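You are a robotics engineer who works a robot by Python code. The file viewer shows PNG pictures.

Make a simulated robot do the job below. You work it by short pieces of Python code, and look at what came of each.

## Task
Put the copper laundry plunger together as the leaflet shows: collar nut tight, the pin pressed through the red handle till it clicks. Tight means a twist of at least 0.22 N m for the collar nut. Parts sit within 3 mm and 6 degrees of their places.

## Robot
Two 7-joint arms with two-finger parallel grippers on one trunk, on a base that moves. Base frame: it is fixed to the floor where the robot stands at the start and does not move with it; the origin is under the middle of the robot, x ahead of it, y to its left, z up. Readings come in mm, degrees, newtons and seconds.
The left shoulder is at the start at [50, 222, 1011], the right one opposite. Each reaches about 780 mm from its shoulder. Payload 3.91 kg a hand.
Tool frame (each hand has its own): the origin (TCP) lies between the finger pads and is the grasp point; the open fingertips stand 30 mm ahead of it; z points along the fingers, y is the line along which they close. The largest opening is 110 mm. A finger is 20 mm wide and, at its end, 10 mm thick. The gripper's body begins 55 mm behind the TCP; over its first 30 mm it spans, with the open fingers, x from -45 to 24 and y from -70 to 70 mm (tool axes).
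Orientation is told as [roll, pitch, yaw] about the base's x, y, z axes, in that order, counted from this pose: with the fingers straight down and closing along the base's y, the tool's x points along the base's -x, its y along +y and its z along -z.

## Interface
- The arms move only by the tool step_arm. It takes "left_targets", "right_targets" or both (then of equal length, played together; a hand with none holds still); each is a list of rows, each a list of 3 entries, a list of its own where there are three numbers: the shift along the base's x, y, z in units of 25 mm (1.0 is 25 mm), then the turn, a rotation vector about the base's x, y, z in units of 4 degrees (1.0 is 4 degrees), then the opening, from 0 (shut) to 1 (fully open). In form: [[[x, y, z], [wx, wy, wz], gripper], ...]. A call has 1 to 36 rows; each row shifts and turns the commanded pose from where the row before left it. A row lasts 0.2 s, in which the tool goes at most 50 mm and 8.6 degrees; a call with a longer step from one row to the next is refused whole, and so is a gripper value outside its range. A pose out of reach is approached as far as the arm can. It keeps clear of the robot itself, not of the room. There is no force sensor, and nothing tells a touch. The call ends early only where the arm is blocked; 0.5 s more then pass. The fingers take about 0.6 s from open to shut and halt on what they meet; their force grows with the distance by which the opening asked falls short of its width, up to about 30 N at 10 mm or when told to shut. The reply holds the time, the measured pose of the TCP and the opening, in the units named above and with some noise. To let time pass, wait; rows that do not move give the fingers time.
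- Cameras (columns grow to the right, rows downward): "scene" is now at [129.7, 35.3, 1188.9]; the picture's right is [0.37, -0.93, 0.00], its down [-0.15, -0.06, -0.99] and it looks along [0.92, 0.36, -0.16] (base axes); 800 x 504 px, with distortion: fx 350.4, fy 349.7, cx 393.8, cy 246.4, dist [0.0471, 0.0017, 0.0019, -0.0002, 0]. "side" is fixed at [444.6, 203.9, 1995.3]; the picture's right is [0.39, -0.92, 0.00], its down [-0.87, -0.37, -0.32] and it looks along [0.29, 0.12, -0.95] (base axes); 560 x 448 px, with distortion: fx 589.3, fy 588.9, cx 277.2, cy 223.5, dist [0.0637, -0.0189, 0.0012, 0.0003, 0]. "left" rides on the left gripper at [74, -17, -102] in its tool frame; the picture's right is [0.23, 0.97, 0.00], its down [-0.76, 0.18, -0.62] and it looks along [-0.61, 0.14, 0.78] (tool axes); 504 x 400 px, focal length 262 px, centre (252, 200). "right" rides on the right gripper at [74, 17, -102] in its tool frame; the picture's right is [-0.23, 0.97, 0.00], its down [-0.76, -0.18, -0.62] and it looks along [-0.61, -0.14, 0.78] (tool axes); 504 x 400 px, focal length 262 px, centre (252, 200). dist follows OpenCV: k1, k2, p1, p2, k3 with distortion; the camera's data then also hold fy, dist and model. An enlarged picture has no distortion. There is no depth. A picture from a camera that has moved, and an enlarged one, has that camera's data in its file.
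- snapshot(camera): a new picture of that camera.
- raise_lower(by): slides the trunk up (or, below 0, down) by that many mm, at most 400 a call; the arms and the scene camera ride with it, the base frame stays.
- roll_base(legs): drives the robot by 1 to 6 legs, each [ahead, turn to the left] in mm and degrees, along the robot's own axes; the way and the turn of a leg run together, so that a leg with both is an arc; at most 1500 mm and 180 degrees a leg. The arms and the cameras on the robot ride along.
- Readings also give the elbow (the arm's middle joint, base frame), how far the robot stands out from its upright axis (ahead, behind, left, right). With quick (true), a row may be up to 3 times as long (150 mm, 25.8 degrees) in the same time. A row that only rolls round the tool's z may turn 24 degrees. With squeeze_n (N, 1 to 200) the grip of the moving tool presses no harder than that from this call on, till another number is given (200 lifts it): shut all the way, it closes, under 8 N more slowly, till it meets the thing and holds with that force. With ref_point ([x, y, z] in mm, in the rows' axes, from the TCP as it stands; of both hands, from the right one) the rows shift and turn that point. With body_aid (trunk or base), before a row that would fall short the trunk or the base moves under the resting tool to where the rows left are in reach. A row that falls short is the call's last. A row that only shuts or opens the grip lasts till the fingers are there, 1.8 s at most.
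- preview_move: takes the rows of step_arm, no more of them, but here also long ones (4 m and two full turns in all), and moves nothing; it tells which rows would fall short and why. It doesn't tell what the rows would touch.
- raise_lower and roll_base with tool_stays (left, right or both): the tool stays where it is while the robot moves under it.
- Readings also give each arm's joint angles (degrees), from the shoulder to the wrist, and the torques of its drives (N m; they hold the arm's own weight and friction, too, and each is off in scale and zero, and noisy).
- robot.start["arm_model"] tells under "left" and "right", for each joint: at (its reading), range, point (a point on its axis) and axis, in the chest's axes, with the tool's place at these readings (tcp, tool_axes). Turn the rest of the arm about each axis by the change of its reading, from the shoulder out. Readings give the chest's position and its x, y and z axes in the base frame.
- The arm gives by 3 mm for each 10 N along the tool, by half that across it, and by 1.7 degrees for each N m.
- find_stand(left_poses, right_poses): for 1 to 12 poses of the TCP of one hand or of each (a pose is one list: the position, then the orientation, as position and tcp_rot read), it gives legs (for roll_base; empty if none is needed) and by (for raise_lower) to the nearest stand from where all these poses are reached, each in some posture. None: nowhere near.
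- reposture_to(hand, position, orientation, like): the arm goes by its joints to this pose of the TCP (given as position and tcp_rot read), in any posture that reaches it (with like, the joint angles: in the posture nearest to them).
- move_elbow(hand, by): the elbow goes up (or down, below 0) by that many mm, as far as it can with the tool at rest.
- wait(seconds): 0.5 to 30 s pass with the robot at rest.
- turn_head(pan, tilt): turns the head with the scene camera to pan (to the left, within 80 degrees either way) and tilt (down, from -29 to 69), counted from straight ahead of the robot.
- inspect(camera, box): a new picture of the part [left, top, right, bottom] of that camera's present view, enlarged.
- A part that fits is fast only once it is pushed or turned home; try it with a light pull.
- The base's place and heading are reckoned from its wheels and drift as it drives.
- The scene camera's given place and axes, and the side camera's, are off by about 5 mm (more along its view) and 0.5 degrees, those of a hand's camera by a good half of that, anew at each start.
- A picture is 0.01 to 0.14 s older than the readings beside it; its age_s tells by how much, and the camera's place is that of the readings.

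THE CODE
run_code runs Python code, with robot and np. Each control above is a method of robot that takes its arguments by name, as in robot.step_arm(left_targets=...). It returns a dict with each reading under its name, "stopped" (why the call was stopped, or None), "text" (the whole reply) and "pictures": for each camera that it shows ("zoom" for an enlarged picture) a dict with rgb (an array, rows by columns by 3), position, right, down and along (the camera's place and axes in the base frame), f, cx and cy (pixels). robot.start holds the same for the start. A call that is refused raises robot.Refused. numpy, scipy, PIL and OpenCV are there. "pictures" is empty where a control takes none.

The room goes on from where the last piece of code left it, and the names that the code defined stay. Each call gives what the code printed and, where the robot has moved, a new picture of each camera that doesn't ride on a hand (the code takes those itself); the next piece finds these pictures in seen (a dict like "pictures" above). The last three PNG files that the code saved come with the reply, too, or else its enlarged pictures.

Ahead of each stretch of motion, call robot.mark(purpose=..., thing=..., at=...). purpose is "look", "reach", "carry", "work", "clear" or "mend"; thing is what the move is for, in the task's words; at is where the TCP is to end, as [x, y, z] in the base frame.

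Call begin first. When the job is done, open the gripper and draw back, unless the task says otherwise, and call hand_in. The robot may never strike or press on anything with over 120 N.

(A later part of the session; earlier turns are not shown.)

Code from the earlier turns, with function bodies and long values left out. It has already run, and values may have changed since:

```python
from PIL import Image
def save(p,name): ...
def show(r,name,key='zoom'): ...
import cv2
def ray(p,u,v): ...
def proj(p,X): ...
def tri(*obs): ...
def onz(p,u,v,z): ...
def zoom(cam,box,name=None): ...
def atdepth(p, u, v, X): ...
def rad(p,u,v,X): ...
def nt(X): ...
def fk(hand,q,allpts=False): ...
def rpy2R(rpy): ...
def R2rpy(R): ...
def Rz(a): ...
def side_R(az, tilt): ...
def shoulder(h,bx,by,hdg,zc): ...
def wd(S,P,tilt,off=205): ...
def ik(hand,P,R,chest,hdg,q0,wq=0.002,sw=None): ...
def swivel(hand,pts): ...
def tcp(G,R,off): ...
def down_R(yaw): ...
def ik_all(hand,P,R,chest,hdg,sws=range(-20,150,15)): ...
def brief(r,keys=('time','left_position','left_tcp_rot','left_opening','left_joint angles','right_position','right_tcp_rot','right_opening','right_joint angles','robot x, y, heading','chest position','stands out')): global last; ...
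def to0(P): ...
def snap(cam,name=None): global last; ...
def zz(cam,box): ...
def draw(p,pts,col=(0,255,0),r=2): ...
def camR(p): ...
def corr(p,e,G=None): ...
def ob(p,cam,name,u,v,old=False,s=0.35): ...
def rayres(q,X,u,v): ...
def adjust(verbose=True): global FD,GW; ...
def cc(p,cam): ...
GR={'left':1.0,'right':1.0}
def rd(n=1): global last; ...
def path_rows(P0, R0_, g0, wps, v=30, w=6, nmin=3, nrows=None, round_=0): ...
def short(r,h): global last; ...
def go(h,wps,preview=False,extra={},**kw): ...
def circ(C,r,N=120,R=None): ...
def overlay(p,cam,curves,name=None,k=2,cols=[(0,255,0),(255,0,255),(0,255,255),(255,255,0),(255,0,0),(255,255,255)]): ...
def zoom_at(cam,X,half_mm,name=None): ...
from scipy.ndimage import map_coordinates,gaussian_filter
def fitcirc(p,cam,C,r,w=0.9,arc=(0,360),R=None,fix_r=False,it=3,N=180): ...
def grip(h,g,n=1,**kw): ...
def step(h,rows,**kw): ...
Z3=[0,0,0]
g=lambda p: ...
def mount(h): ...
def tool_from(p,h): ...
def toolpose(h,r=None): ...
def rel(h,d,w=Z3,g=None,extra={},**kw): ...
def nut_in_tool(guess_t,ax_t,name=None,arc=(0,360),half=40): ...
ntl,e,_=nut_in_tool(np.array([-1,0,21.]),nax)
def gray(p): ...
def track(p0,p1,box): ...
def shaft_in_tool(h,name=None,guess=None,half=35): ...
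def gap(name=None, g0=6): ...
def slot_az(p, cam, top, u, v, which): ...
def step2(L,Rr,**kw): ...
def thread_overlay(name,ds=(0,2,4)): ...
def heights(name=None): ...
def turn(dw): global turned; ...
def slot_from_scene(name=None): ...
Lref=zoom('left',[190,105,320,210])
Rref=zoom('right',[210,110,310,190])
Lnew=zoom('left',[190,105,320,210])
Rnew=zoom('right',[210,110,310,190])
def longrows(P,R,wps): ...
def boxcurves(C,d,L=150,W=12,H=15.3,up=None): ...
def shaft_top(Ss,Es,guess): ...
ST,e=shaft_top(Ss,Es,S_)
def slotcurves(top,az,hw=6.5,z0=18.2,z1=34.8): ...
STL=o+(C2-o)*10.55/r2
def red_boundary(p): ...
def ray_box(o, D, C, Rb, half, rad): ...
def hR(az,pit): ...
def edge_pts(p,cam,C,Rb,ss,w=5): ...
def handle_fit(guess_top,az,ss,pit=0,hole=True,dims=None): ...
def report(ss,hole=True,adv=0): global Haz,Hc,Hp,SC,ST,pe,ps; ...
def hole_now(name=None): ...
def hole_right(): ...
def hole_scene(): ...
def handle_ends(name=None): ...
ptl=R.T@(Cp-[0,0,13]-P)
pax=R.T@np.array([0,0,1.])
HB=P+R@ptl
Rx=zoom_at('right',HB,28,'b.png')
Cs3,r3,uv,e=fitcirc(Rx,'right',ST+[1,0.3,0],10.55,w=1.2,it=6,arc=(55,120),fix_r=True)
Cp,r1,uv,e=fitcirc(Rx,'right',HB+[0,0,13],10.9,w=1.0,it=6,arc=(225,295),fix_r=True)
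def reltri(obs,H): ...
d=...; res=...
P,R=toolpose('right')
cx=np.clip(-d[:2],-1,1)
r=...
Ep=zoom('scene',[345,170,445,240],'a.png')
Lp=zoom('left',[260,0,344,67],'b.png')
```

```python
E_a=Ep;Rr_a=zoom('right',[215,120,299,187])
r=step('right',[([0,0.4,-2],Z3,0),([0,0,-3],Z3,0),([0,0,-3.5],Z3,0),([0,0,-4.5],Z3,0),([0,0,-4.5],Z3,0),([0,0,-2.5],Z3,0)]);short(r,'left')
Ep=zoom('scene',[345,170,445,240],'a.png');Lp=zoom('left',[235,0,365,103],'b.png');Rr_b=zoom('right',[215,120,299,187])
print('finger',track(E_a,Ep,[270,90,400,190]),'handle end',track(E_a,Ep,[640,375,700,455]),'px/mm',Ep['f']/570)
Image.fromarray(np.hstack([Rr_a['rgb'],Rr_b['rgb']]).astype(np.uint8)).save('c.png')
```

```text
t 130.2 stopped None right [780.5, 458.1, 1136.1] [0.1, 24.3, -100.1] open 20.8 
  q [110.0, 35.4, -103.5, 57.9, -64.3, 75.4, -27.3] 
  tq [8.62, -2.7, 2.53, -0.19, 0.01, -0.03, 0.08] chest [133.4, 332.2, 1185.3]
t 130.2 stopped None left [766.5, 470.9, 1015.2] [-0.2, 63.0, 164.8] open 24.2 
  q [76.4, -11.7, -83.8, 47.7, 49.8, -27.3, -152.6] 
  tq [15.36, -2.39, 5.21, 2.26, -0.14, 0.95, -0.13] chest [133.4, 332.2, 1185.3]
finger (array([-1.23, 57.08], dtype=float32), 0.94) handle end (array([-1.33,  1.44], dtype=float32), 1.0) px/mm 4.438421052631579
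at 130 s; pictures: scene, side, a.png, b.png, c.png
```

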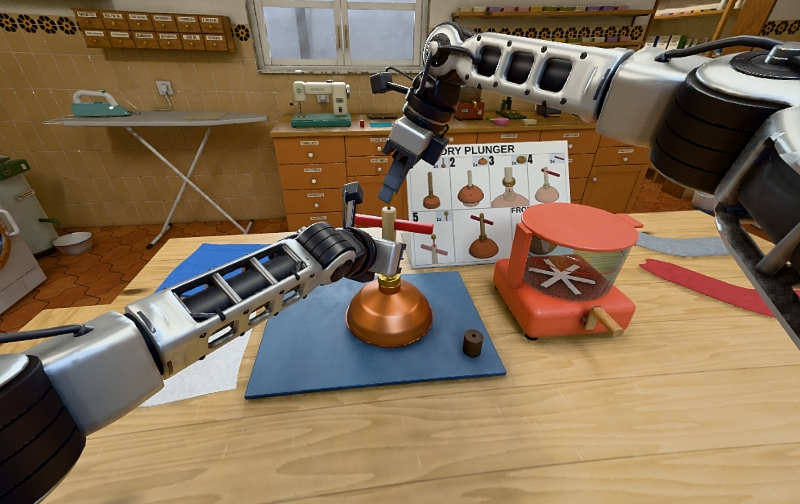

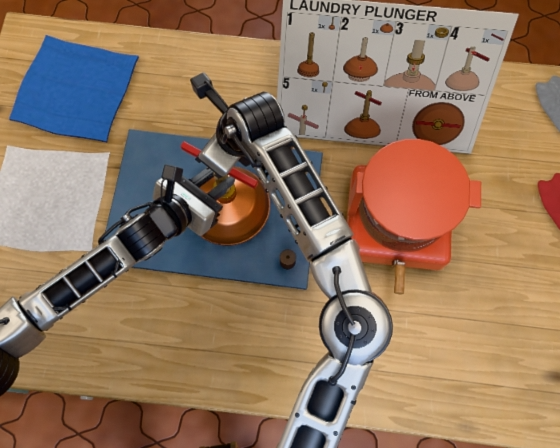

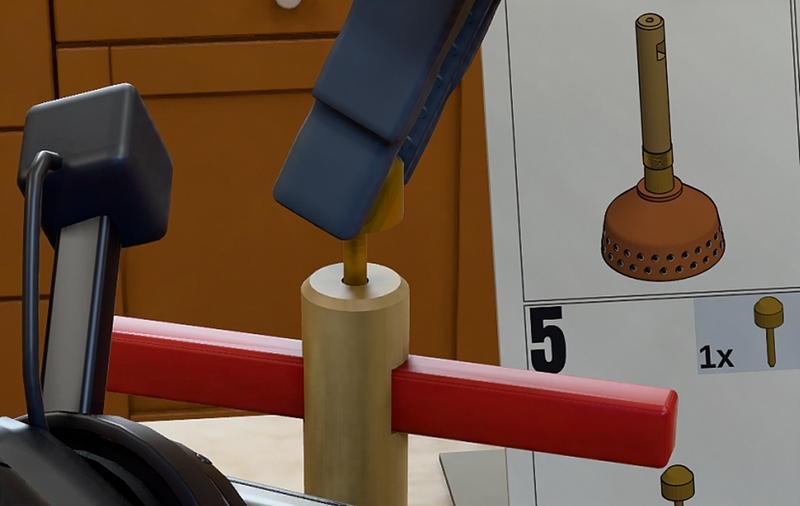

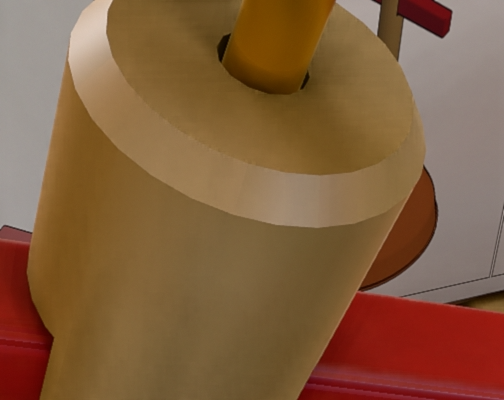

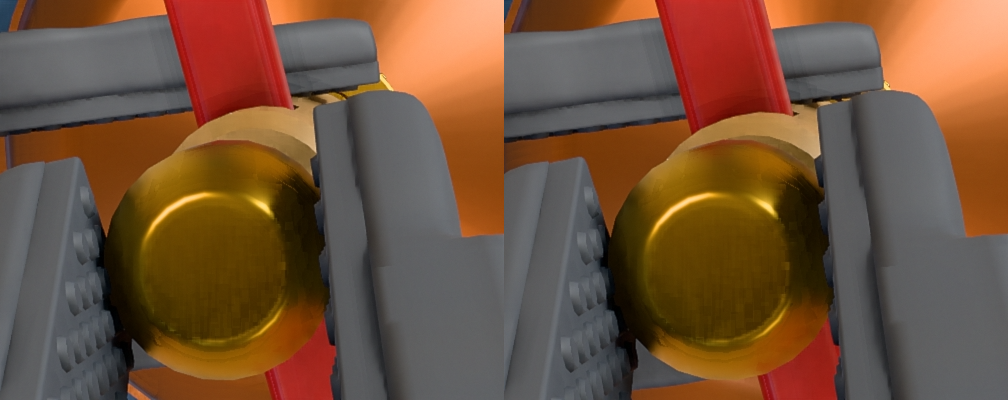

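```python
def force(h,r,tq0,pt_tool):
    P,Rt,pts,axs=fk(h,r[h+'_joint angles'],True);X=P+Rt@pt_tool
    J=np.array([np.cross(a,X-p)/1000 for a,p in zip(axs,pts)]);dt=np.array(r[h+'_joint torques'])-np.array(tq0)
    w=np.array([1,1,1.5,1.5,3,3,3]);F=np.linalg.lstsq(J*w[:,None],dt*w,rcond=None)[0]
    return np.array(r['chest axes']).T@F,dt-J@F
tq0=[13.85,-1.03,5.1,-0.91,0.16,-0.48,0.03]
print(force('right',last,tq0,ptl-pax*20))
handle_ends('a.png')
Lx=snap('left','b.png')
Ep2=zoom('scene',[360,185,426,227],'c.png')
```

```text
(array([ 0.11,  2.07, -9.34]), array([-0.02, -0.83,  0.01, -0.42, -0.04,  0.11,  0.05]))
ends [np.float64(73.15), np.float64(76.6)] off -1.7249999999999943
at 130 s; pictures: a.png, b.png, c.png
```

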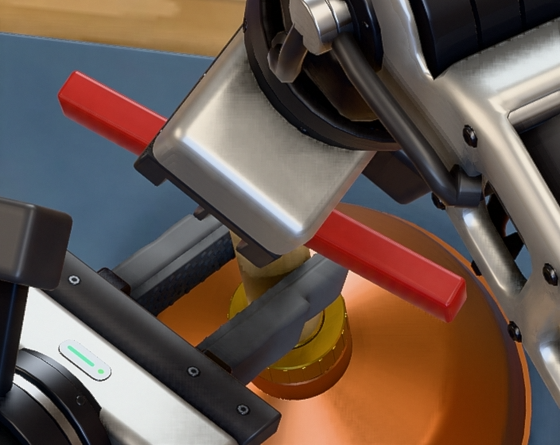

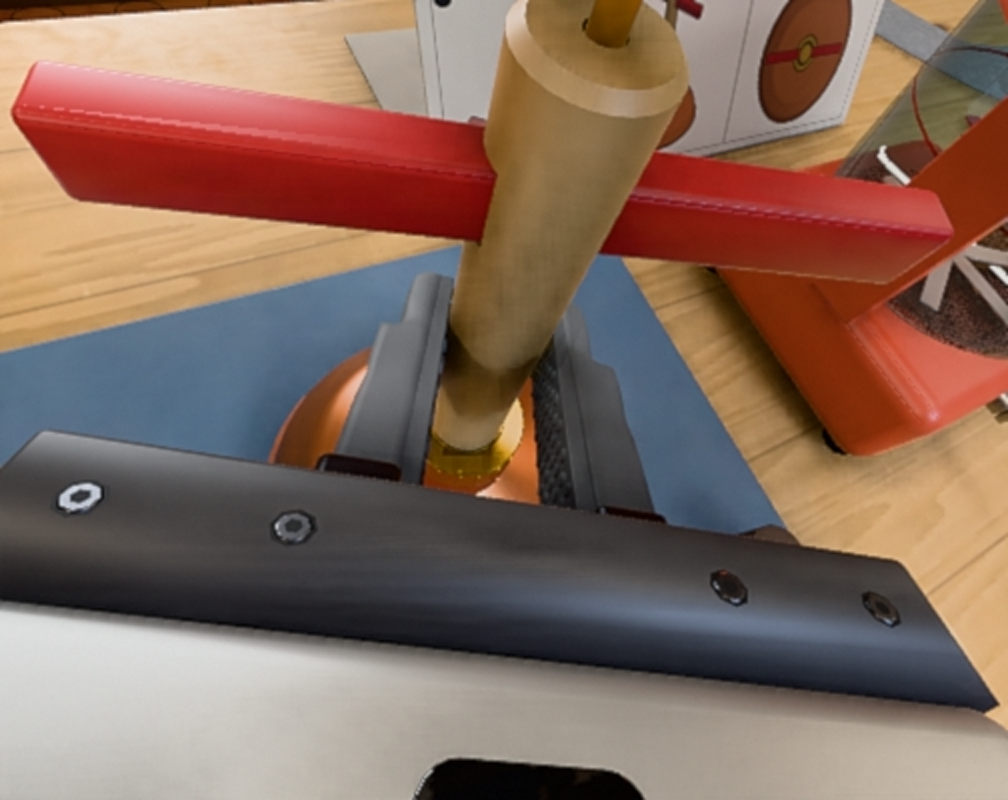

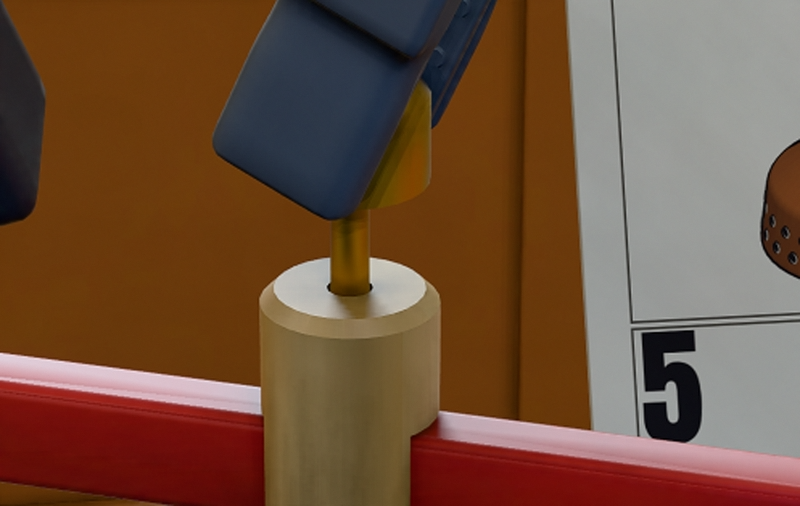

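```python
def pin_state(name=None):
    p=zoom('scene',[345,170,445,240],name)
    d,mx=track(E_a,p,[270,90,400,190]);b,_=track(E_a,p,[600,185,730,285]);h,_=track(E_a,p,[640,375,700,455])
    print('finger depth %.1f'%(11.6+(d[1]-b[1])/4.11),'side %.2f'%((d[0]-b[0])/4.44),mx,'handle',(h-b)/4.44,'force',force('right',last,tq0,ptl-pax*20)[0])
    return p
pin_state()
r=step('right',[([0,0,-1.5],Z3,0),([0,0,-1.5],Z3,0),([0,0,-1.0],Z3,0)])
pin_state('a.png');Ep2=zoom('scene',[360,185,426,227],'c.png')
```

```text
finger depth 25.1 side -0.08 0.94 handle [-0.1  -0.06] force [ 0.11  2.07 -9.34]
t 131.1 stopped None right [779.3, 457.5, 1131.4] [0.0, 24.6, -100.0] open 20.8 
  q [109.6, 35.6, -103.5, 58.3, -64.5, 74.8, -27.3] 
  tq [8.27, -1.36, 2.03, 0.32, -0.07, 0.18, 0.07] chest [133.4, 332.3, 1185.1]
finger depth 29.1 side -1.36 0.83 handle [-0.06 -0.05] force [-0.3   0.81 -9.89]
at 131 s; pictures: scene, side, a.png, c.png
```

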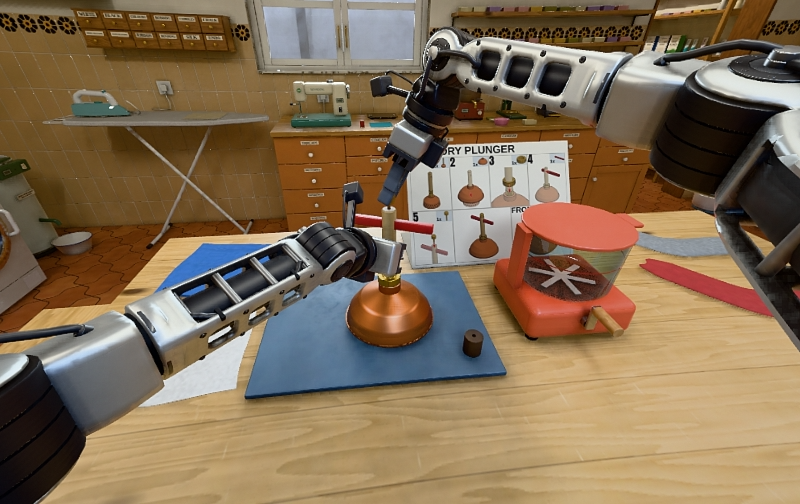

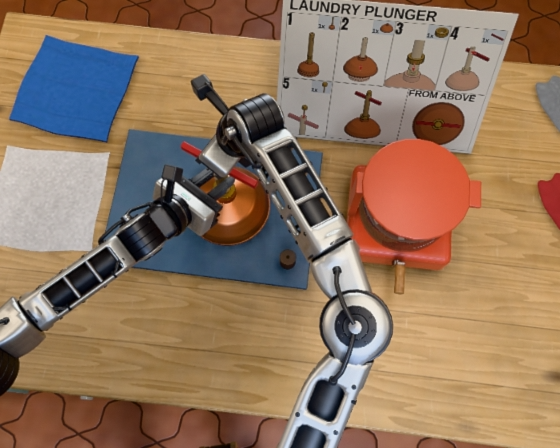

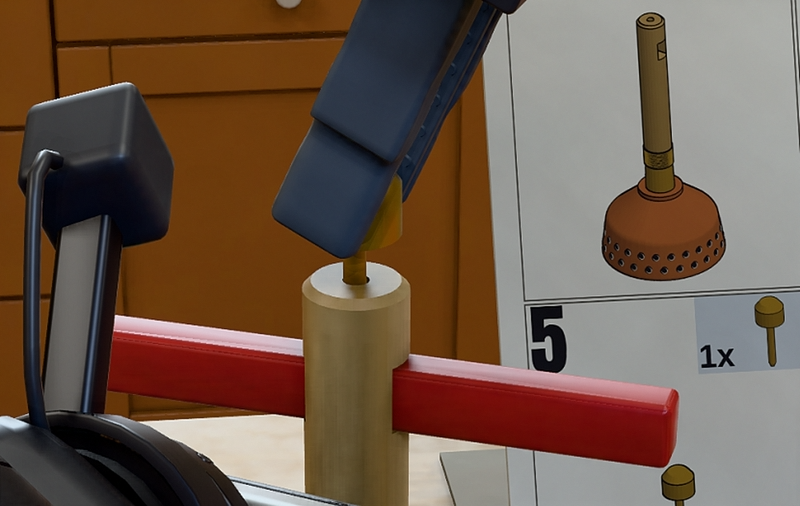

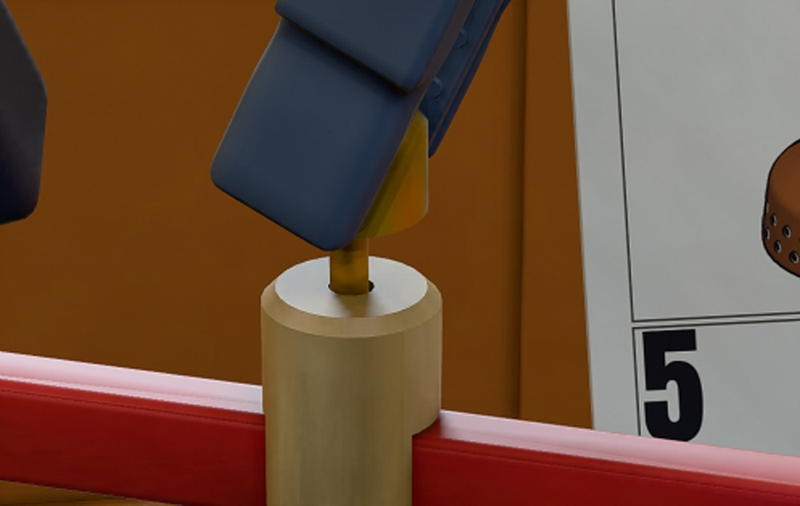

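```python
P,R=toolpose('right')
robot.mark(purpose='work',thing='pin',at=(P+[0,-0.5,-11]).tolist())
r=step('right',[([0,-0.5,-2],Z3,0),([0,0,-3],Z3,0),([0,0,-3],Z3,0),([0,0,-2.5],Z3,0),([0,0,-2],Z3,0),([0,0,-1.5],Z3,0)]);short(r,'left')
pin_state('a.png');Ep2=zoom('scene',[360,185,426,227],'c.png');Lp=zoom('left',[235,0,365,103],'b.png')
```

```text
t 132.4 stopped None right [780.0, 458.7, 1120.0] [-0.1, 24.9, -100.1] open 20.8 
  q [109.4, 36.3, -105.8, 59.7, -63.2, 72.3, -27.6] 
  tq [7.07, -0.63, 1.36, 0.13, -0.45, 0.47, 0.02] chest [133.1, 333.8, 1186.6]
t 132.4 stopped None left [766.4, 470.8, 1015.2] [-0.3, 63.0, 164.8] open 24.2 
  q [76.2, -11.7, -83.8, 47.6, 49.6, -27.2, -152.5] 
  tq [15.95, -2.48, 5.6, 2.16, -0.21, 1.22, -0.12] chest [133.1, 333.8, 1186.6]
finger depth 42.0 side -0.17 0.77 handle [-0.05  0.42] force [  0.28  -0.42 -11.47]
at 132 s; pictures: scene, side, a.png, c.png, b.png
```

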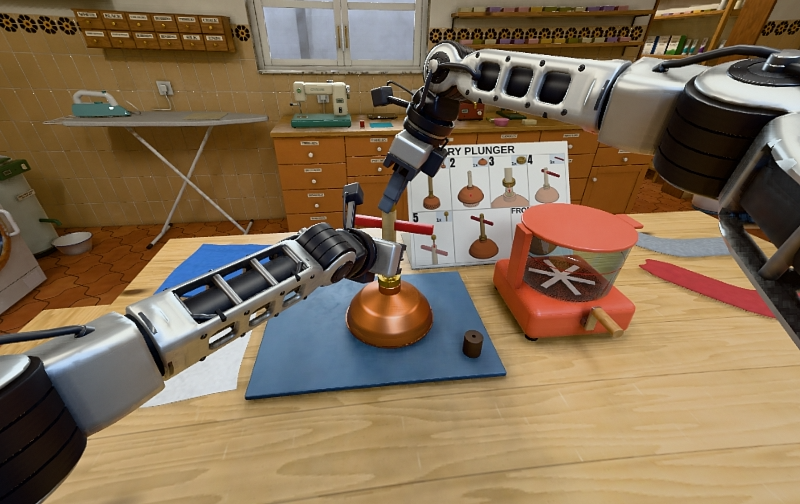

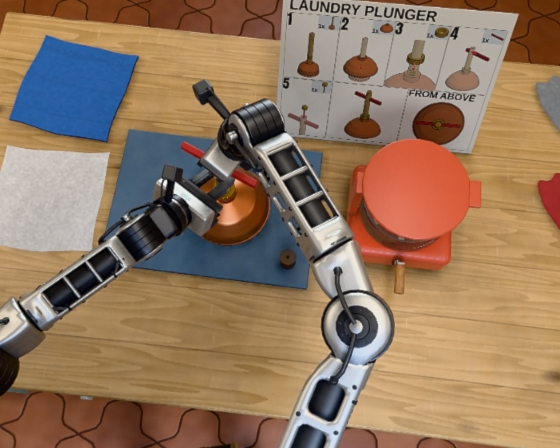

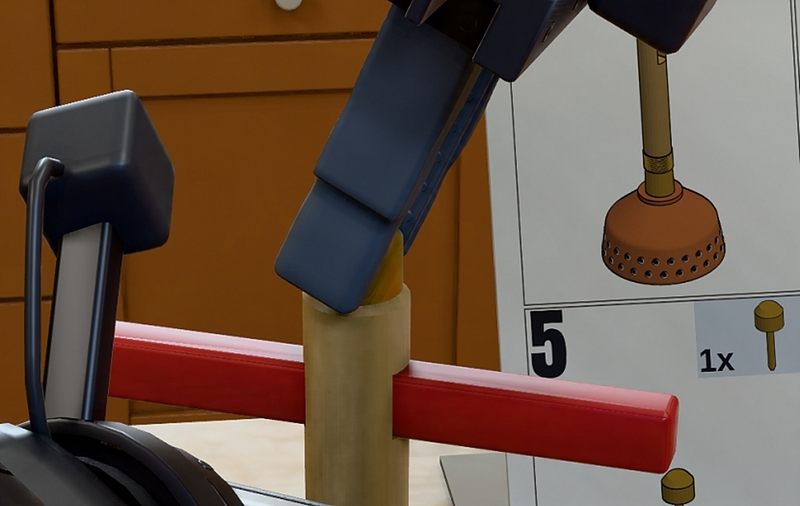

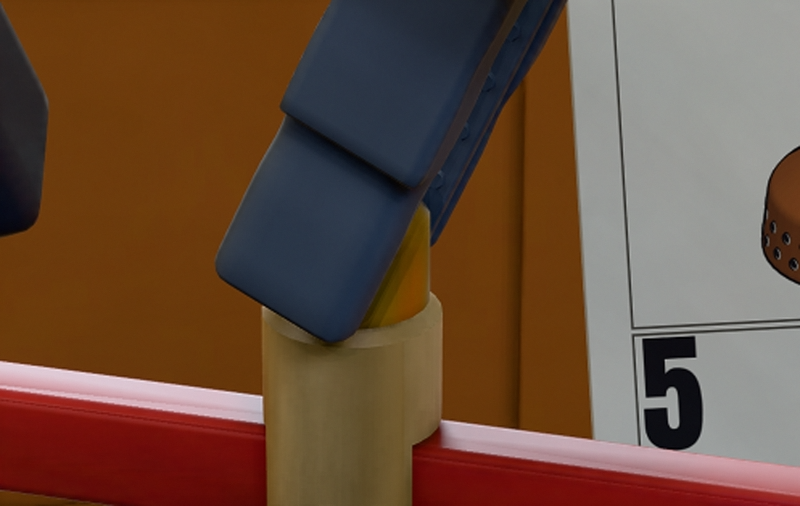

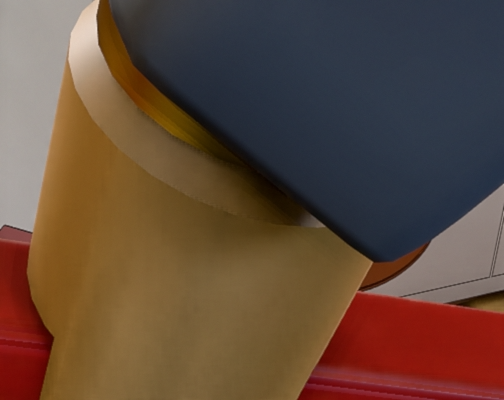

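```python
Lp0=Lp;Ep0=Ep2
r=step('right',[([0,0,-1.8],Z3,0),([0,0,-1.7],Z3,0),([0,0,-1.3],Z3,0)]);short(r,'left')
pin_state();Ep2=zoom('scene',[360,185,426,227],'c.png');Lp=zoom('left',[235,0,365,103])
La_=zoom('left',[245,0,329,67],'a.png')
Image.fromarray(np.hstack([Lp0['rgb'],Lp['rgb']]).astype(np.uint8)).save('b.png')
```

```text
t 133.4 stopped None right [779.7, 457.8, 1117.7] [0.2, 25.1, -100.1] open 21.1 
  q [109.2, 36.5, -105.7, 60.2, -63.5, 71.6, -27.3] 
  tq [3.19, -1.77, -0.68, 1.2, -0.34, 0.72, -0.02] chest [132.6, 333.4, 1186.7]
t 133.4 stopped None left [766.3, 470.9, 1015.2] [-0.2, 63.0, 164.9] open 24.2 
  q [76.2, -11.8, -83.8, 47.3, 49.8, -27.0, -152.7] 
  tq [16.21, -2.72, 5.67, 3.01, -0.29, 1.17, -0.06] chest [132.6, 333.4, 1186.7]
finger depth 43.0 side -0.44 0.76 handle [-0.29  0.29] force [ -0.01   1.82 -18.68]
at 133 s; pictures: scene, side, c.png, a.png, b.png
```

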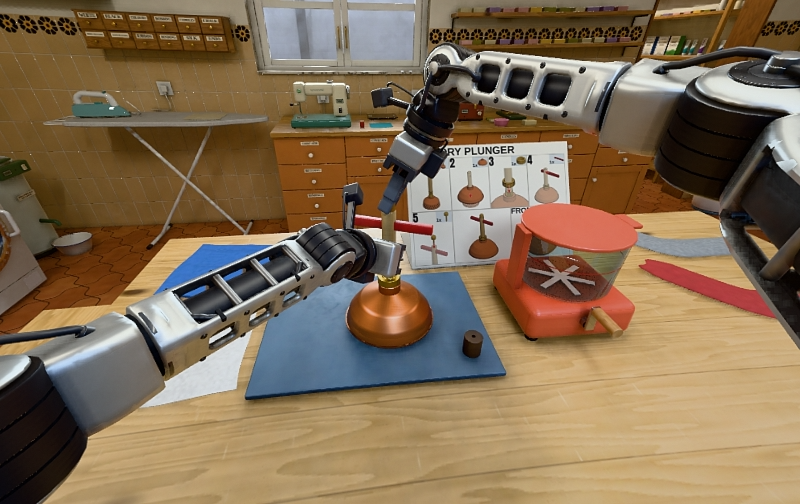

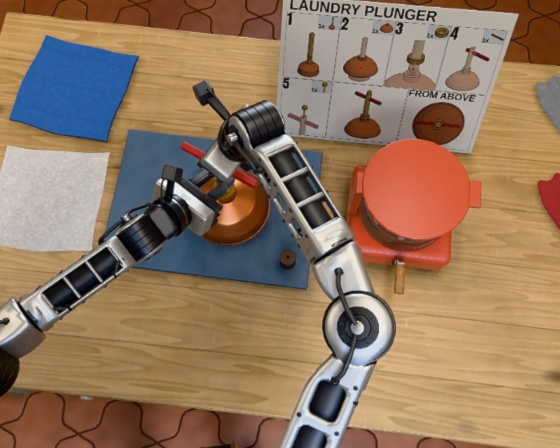

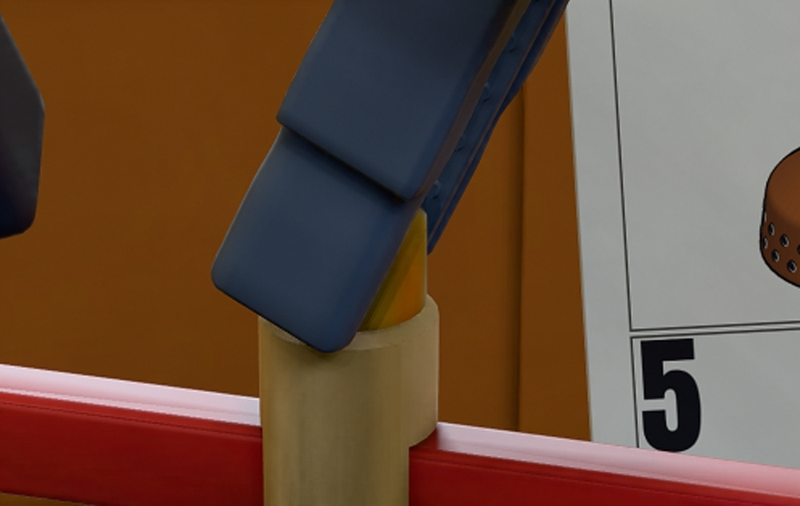

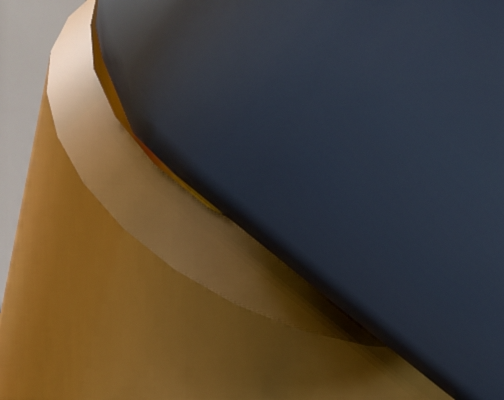

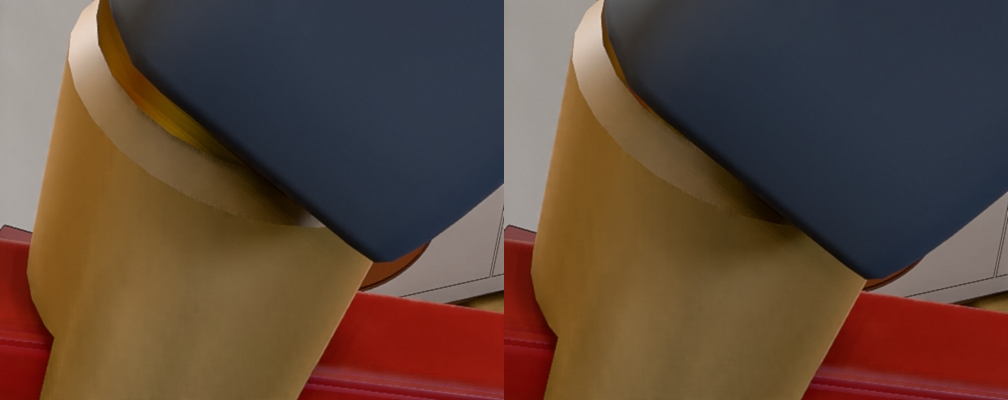

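```python
P,R=toolpose('right')
robot.mark(purpose='work',thing='pin (light pull to check the click)',at=(P+[0,0,2]).tolist())
r=step('right',[([0,0,3],Z3,0),([0,0,4],Z3,0),([0,0,4],Z3,0),([0,0,3],Z3,0),([0,0,1.5],Z3,0)]);short(r,'left')
pin_state();Ep2=zoom('scene',[360,185,426,227],'c.png');Lp1=zoom('left',[235,0,365,103])
Image.fromarray(np.hstack([Lp['rgb'],Lp1['rgb']]).astype(np.uint8)).save('b.png')
```

```text
t 134.9 stopped None right [780.9, 457.9, 1118.4] [-0.3, 24.0, -100.2] open 20.8 
  q [109.3, 35.6, -105.7, 58.9, -63.4, 73.3, -27.6] 
  tq [17.49, -1.48, 6.97, -0.93, 0.53, -0.59, 0.06] chest [134.9, 333.4, 1185.0]
t 134.9 stopped None left [766.9, 470.7, 1015.3] [-0.2, 62.8, 164.9] open 24.2 
  q [76.3, -11.6, -83.8, 47.9, 49.5, -27.4, -152.3] 
  tq [15.76, -1.99, 5.43, 1.42, -0.4, 1.04, 0.03] chest [134.9, 333.4, 1185.0]
finger depth 42.7 side -0.28 0.78 handle [0.17 0.2 ] force [-1.61 -0.63  6.22]
at 135 s; pictures: scene, side, c.png, b.png
```

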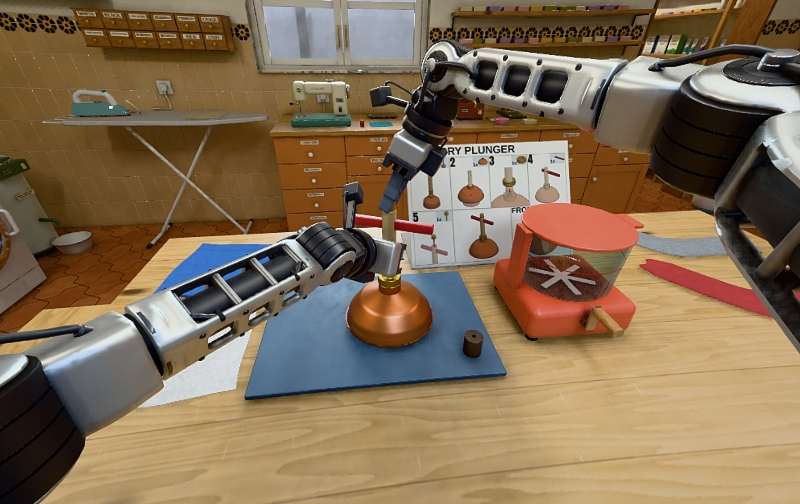

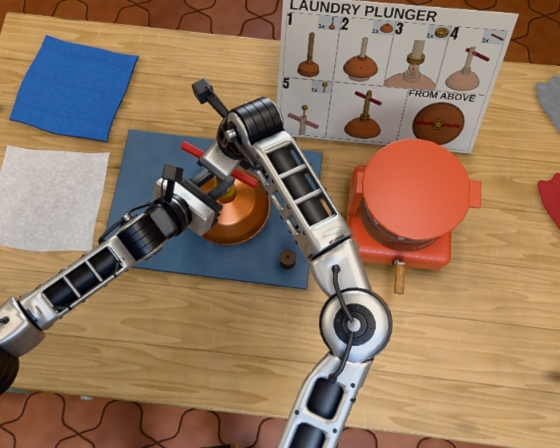

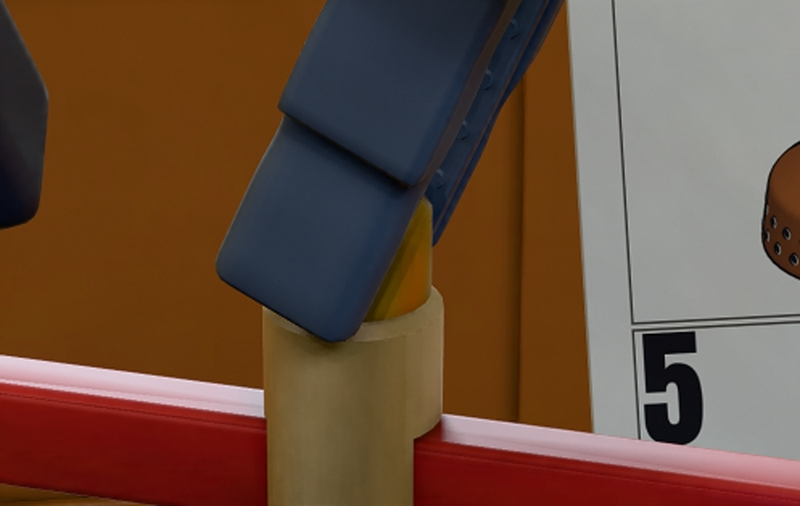

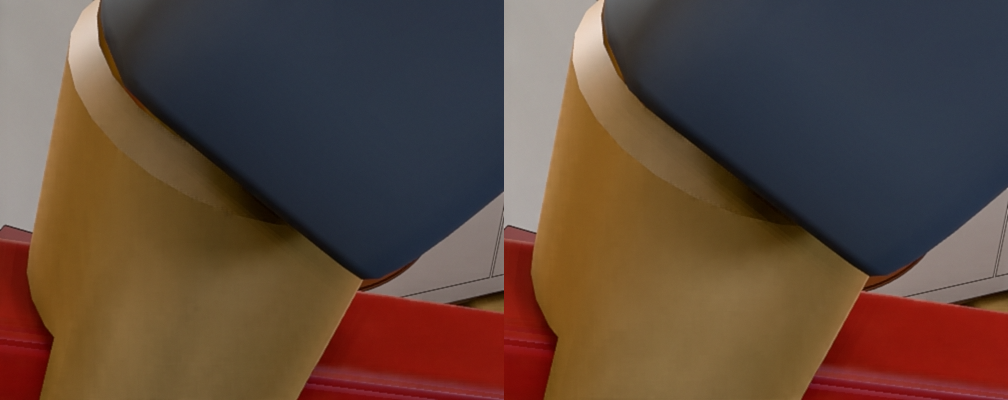

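```python
def rib_phase(p,guess,name=None):
    C,r1,uv,e=fitcirc(p,'left',guess,20.5,w=2.5,it=7,arc=(110,250),fix_r=True)
    q=cc(p,'left');im=gaussian_filter(gray(p),0.7);a=np.arange(125,225,0.1)
    best=[]
    for dz_,rr in [(0.9,21.15)]:
        X=C+np.stack([np.cos(np.radians(a))*rr,np.sin(np.radians(a))*rr,0*a-dz_],1);uv=proj(q,X);v=map_coordinates(im,[uv[:,1],uv[:,0]],order=1)
        v=v-gaussian_filter(v,60)
        from scipy.signal import find_peaks
        pk,_p=find_peaks(gaussian_filter(v,8),prominence=4,distance=90);best=a[pk]
    if name: overlay(p,'left',[circ(C,20.5),[C+[21.15*np.cos(np.radians(x)),21.15*np.sin(np.radians(x)),-0.9] for x in best]],name)
    return best
for nm,p,fn in (('before twist',Lref,None),('after twist',Lnew,'a.png')):
    P_,R_=tool_from(p,'left');print(nm,rib_phase(p,P_+R_@ntl,fn))
Lnow=zoom('left',[190,180,274,247]);P_,R_=tool_from(Lnow,'left')
print('now',rib_phase(Lnow,np.array([STL[0],STL[1],953.0]),'b.png'))
for nm,p in (('before',Rref),('after',Rnew)):
    P_,R_=tool_from(p,'right');C,r1,uv,e=fitcirc(p,'right',P_+R_@[0,0,2.5],10.55,w=2,it=6,arc=(-20,100));o=cc(p,'right')['position'];X=o+(C-o)*10.55/r1
    print(nm,'slot edge',[slot_az(p,'right',X,u,v,0) for u,v in ([(121.5,160),(116,228)] if nm=='before' else [(124,158),(118,228)])],R2rpy(R_))
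```

```text
before twist [131.3 148.2 165.5 183.  201.2 218.6]
after twist [140.8 158.6 175.6 193.6 211.3]
now [136.1 169.2 187.3 204.3]
before slot edge [(np.float64(78.45687971576798), np.float64(-33.37908963318364)), (np.float64(76.05346824318823), np.float64(-16.551354493860572))] [   0.05   -0.02 -141.41]
after slot edge [(np.float64(77.32817503590871), np.float64(-34.233963548174415)), (np.float64(75.15377545321763), np.float64(-16.967460227670927))] [  -0.06   -0.03 -141.82]
at 135 s; pictures: a.png, b.png
```

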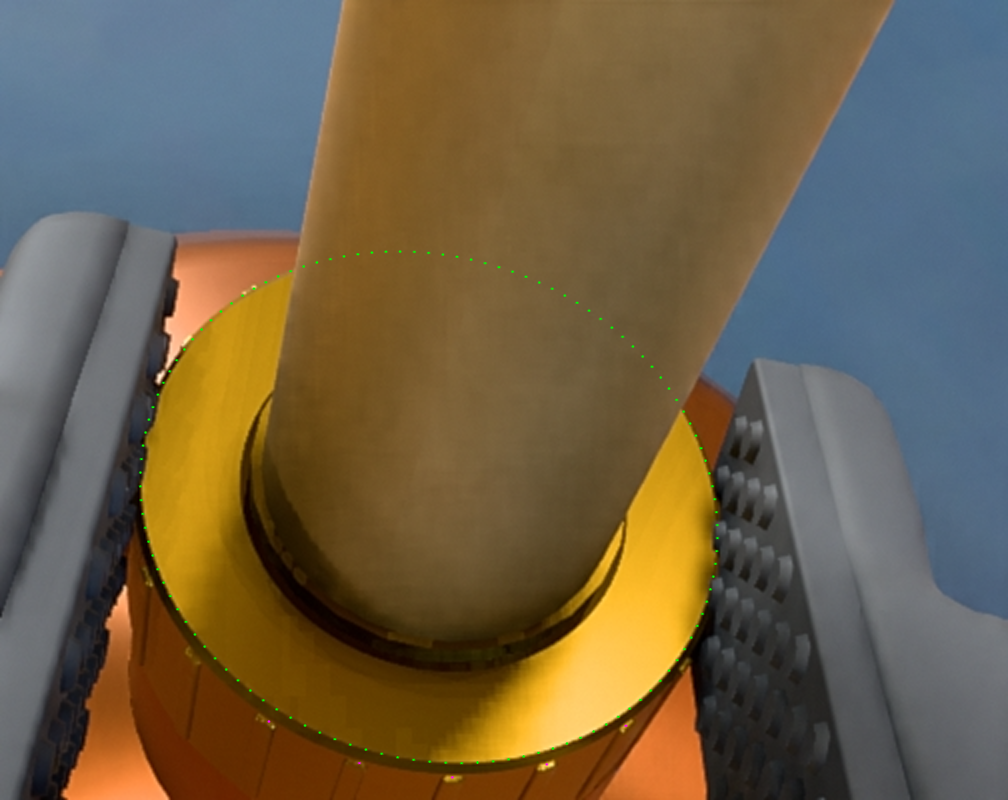

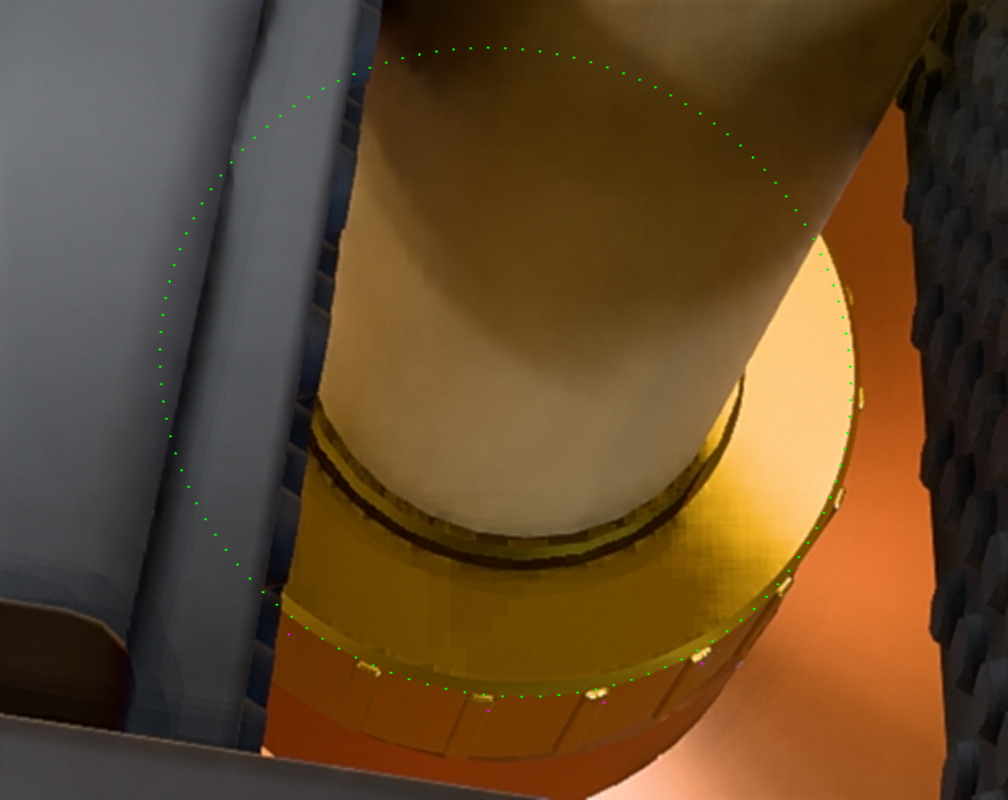

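```python
P,R=toolpose('right');PL,RL=toolpose('left')
endR=P-R[:,2]*60+np.array([-75,-110,30.]);endL=PL-RL[:,2]*130+np.array([0,50,0.])
robot.mark(purpose='clear',thing='assembled plunger',at=endR.tolist())
r=step2([(Z3,Z3,0),(Z3,Z3,0),(Z3,Z3,0.5)],[([0,0,-2],Z3,0),([0,0,-1.5],Z3,0),(Z3,Z3,0.42)])
P,R=toolpose('right');PL,RL=toolpose('left')
rowsR=path_rows(P,R,0.42,[(P-R[:,2]*55,R,0.5),(endR,R,1.0)],nrows=10,round_=0.5)
rowsL=path_rows(PL,RL,0.5,[(PL-RL[:,2]*60,RL,0.55),(endL,Rz(10)@RL,1.0)],nrows=10,round_=0.5)
print(robot.preview_move(left_targets=rowsL,right_targets=rowsR)['text'])
r=robot.step_arm(left_targets=rowsL,right_targets=rowsR);GR.update(left=1,right=1);short(r,'right');short(r,'left')
zoom('scene',[315,185,475,365],'a.png');zoom('side',[165,125,300,260],'b.png');zoom('scene',[350,190,440,247],'c.png');
```

```text
t 136.1 stopped None right [780.6, 458.5, 1119.4] [-0.3, 23.9, -100.1] open 46.7 
  q [109.4, 35.8, -105.7, 59.2, -63.6, 73.1, -27.4] 
  tq [13.45, -0.92, 4.97, -1.23, 0.15, -0.34, 0.03] chest [134.4, 332.8, 1186.4]
t 136.1 stopped None left [766.3, 469.8, 1014.2] [-0.2, 62.9, 164.9] open 55.5 
  q [76.2, -11.5, -83.8, 48.1, 49.2, -27.4, -152.1] 
  tq [15.6, -1.74, 5.23, 1.83, -0.2, 0.84, -0.01] chest [134.4, 332.8, 1186.4]
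every row is in reach
t 138.5 stopped None right [701.7, 323.4, 1203.3] [-0.3, 24.1, -100.0] open 108.3 
  q [127.6, 61.7, -104.7, 89.0, -64.1, 86.2, -19.1] 
  tq [9.35, -4.86, 5.78, -1.51, 0.19, -0.31, -0.03] chest [134.2, 333.2, 1186.4]
t 138.5 stopped None left [653.5, 549.6, 1074.0] [0.1, 62.8, 175.0] open 108.2 
  q [75.4, 15.5, -76.8, 94.3, 31.9, -52.9, -128.9] 
  tq [13.68, -1.08, 7.1, 1.42, -0.56, 0.62, -0.05] chest [134.2, 333.2, 1186.4]
at 139 s; pictures: scene, side, a.png, b.png, c.png
```

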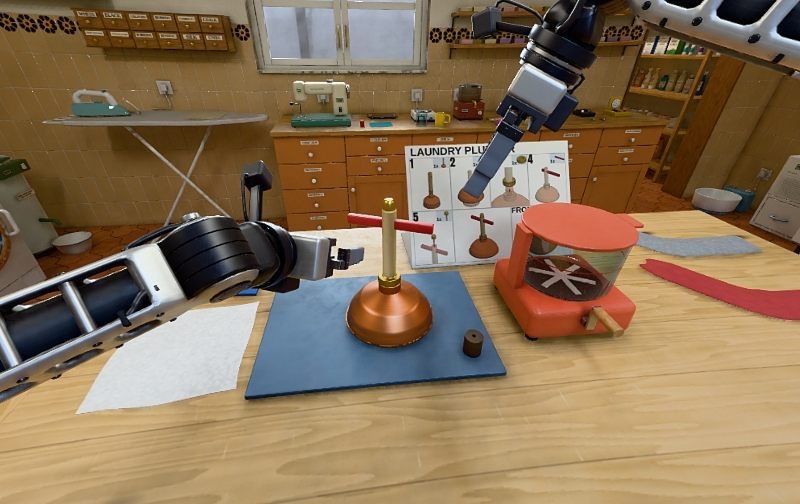

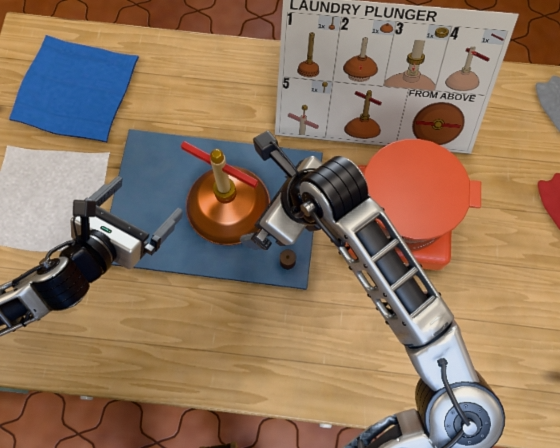

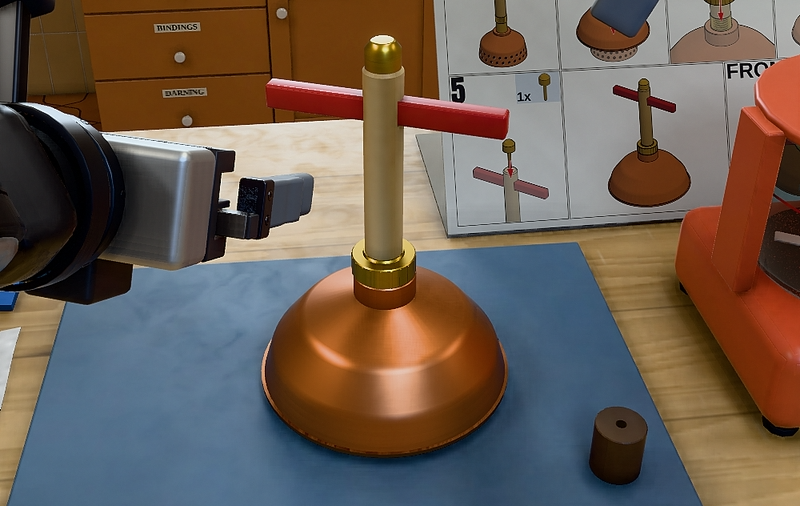

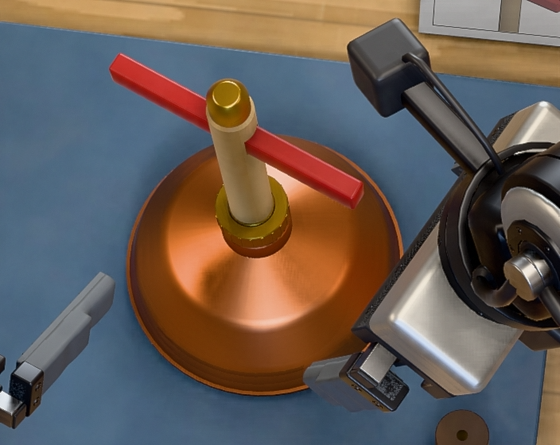

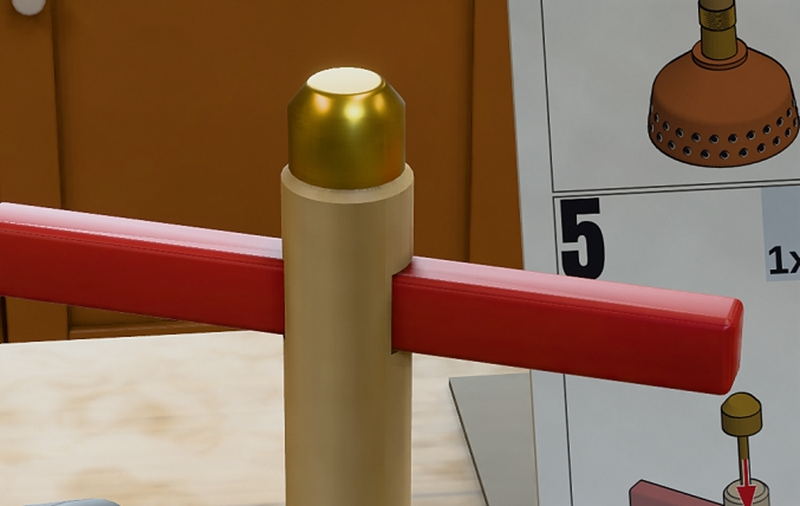

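Request:
hand_in()

```text
Handed in.
```

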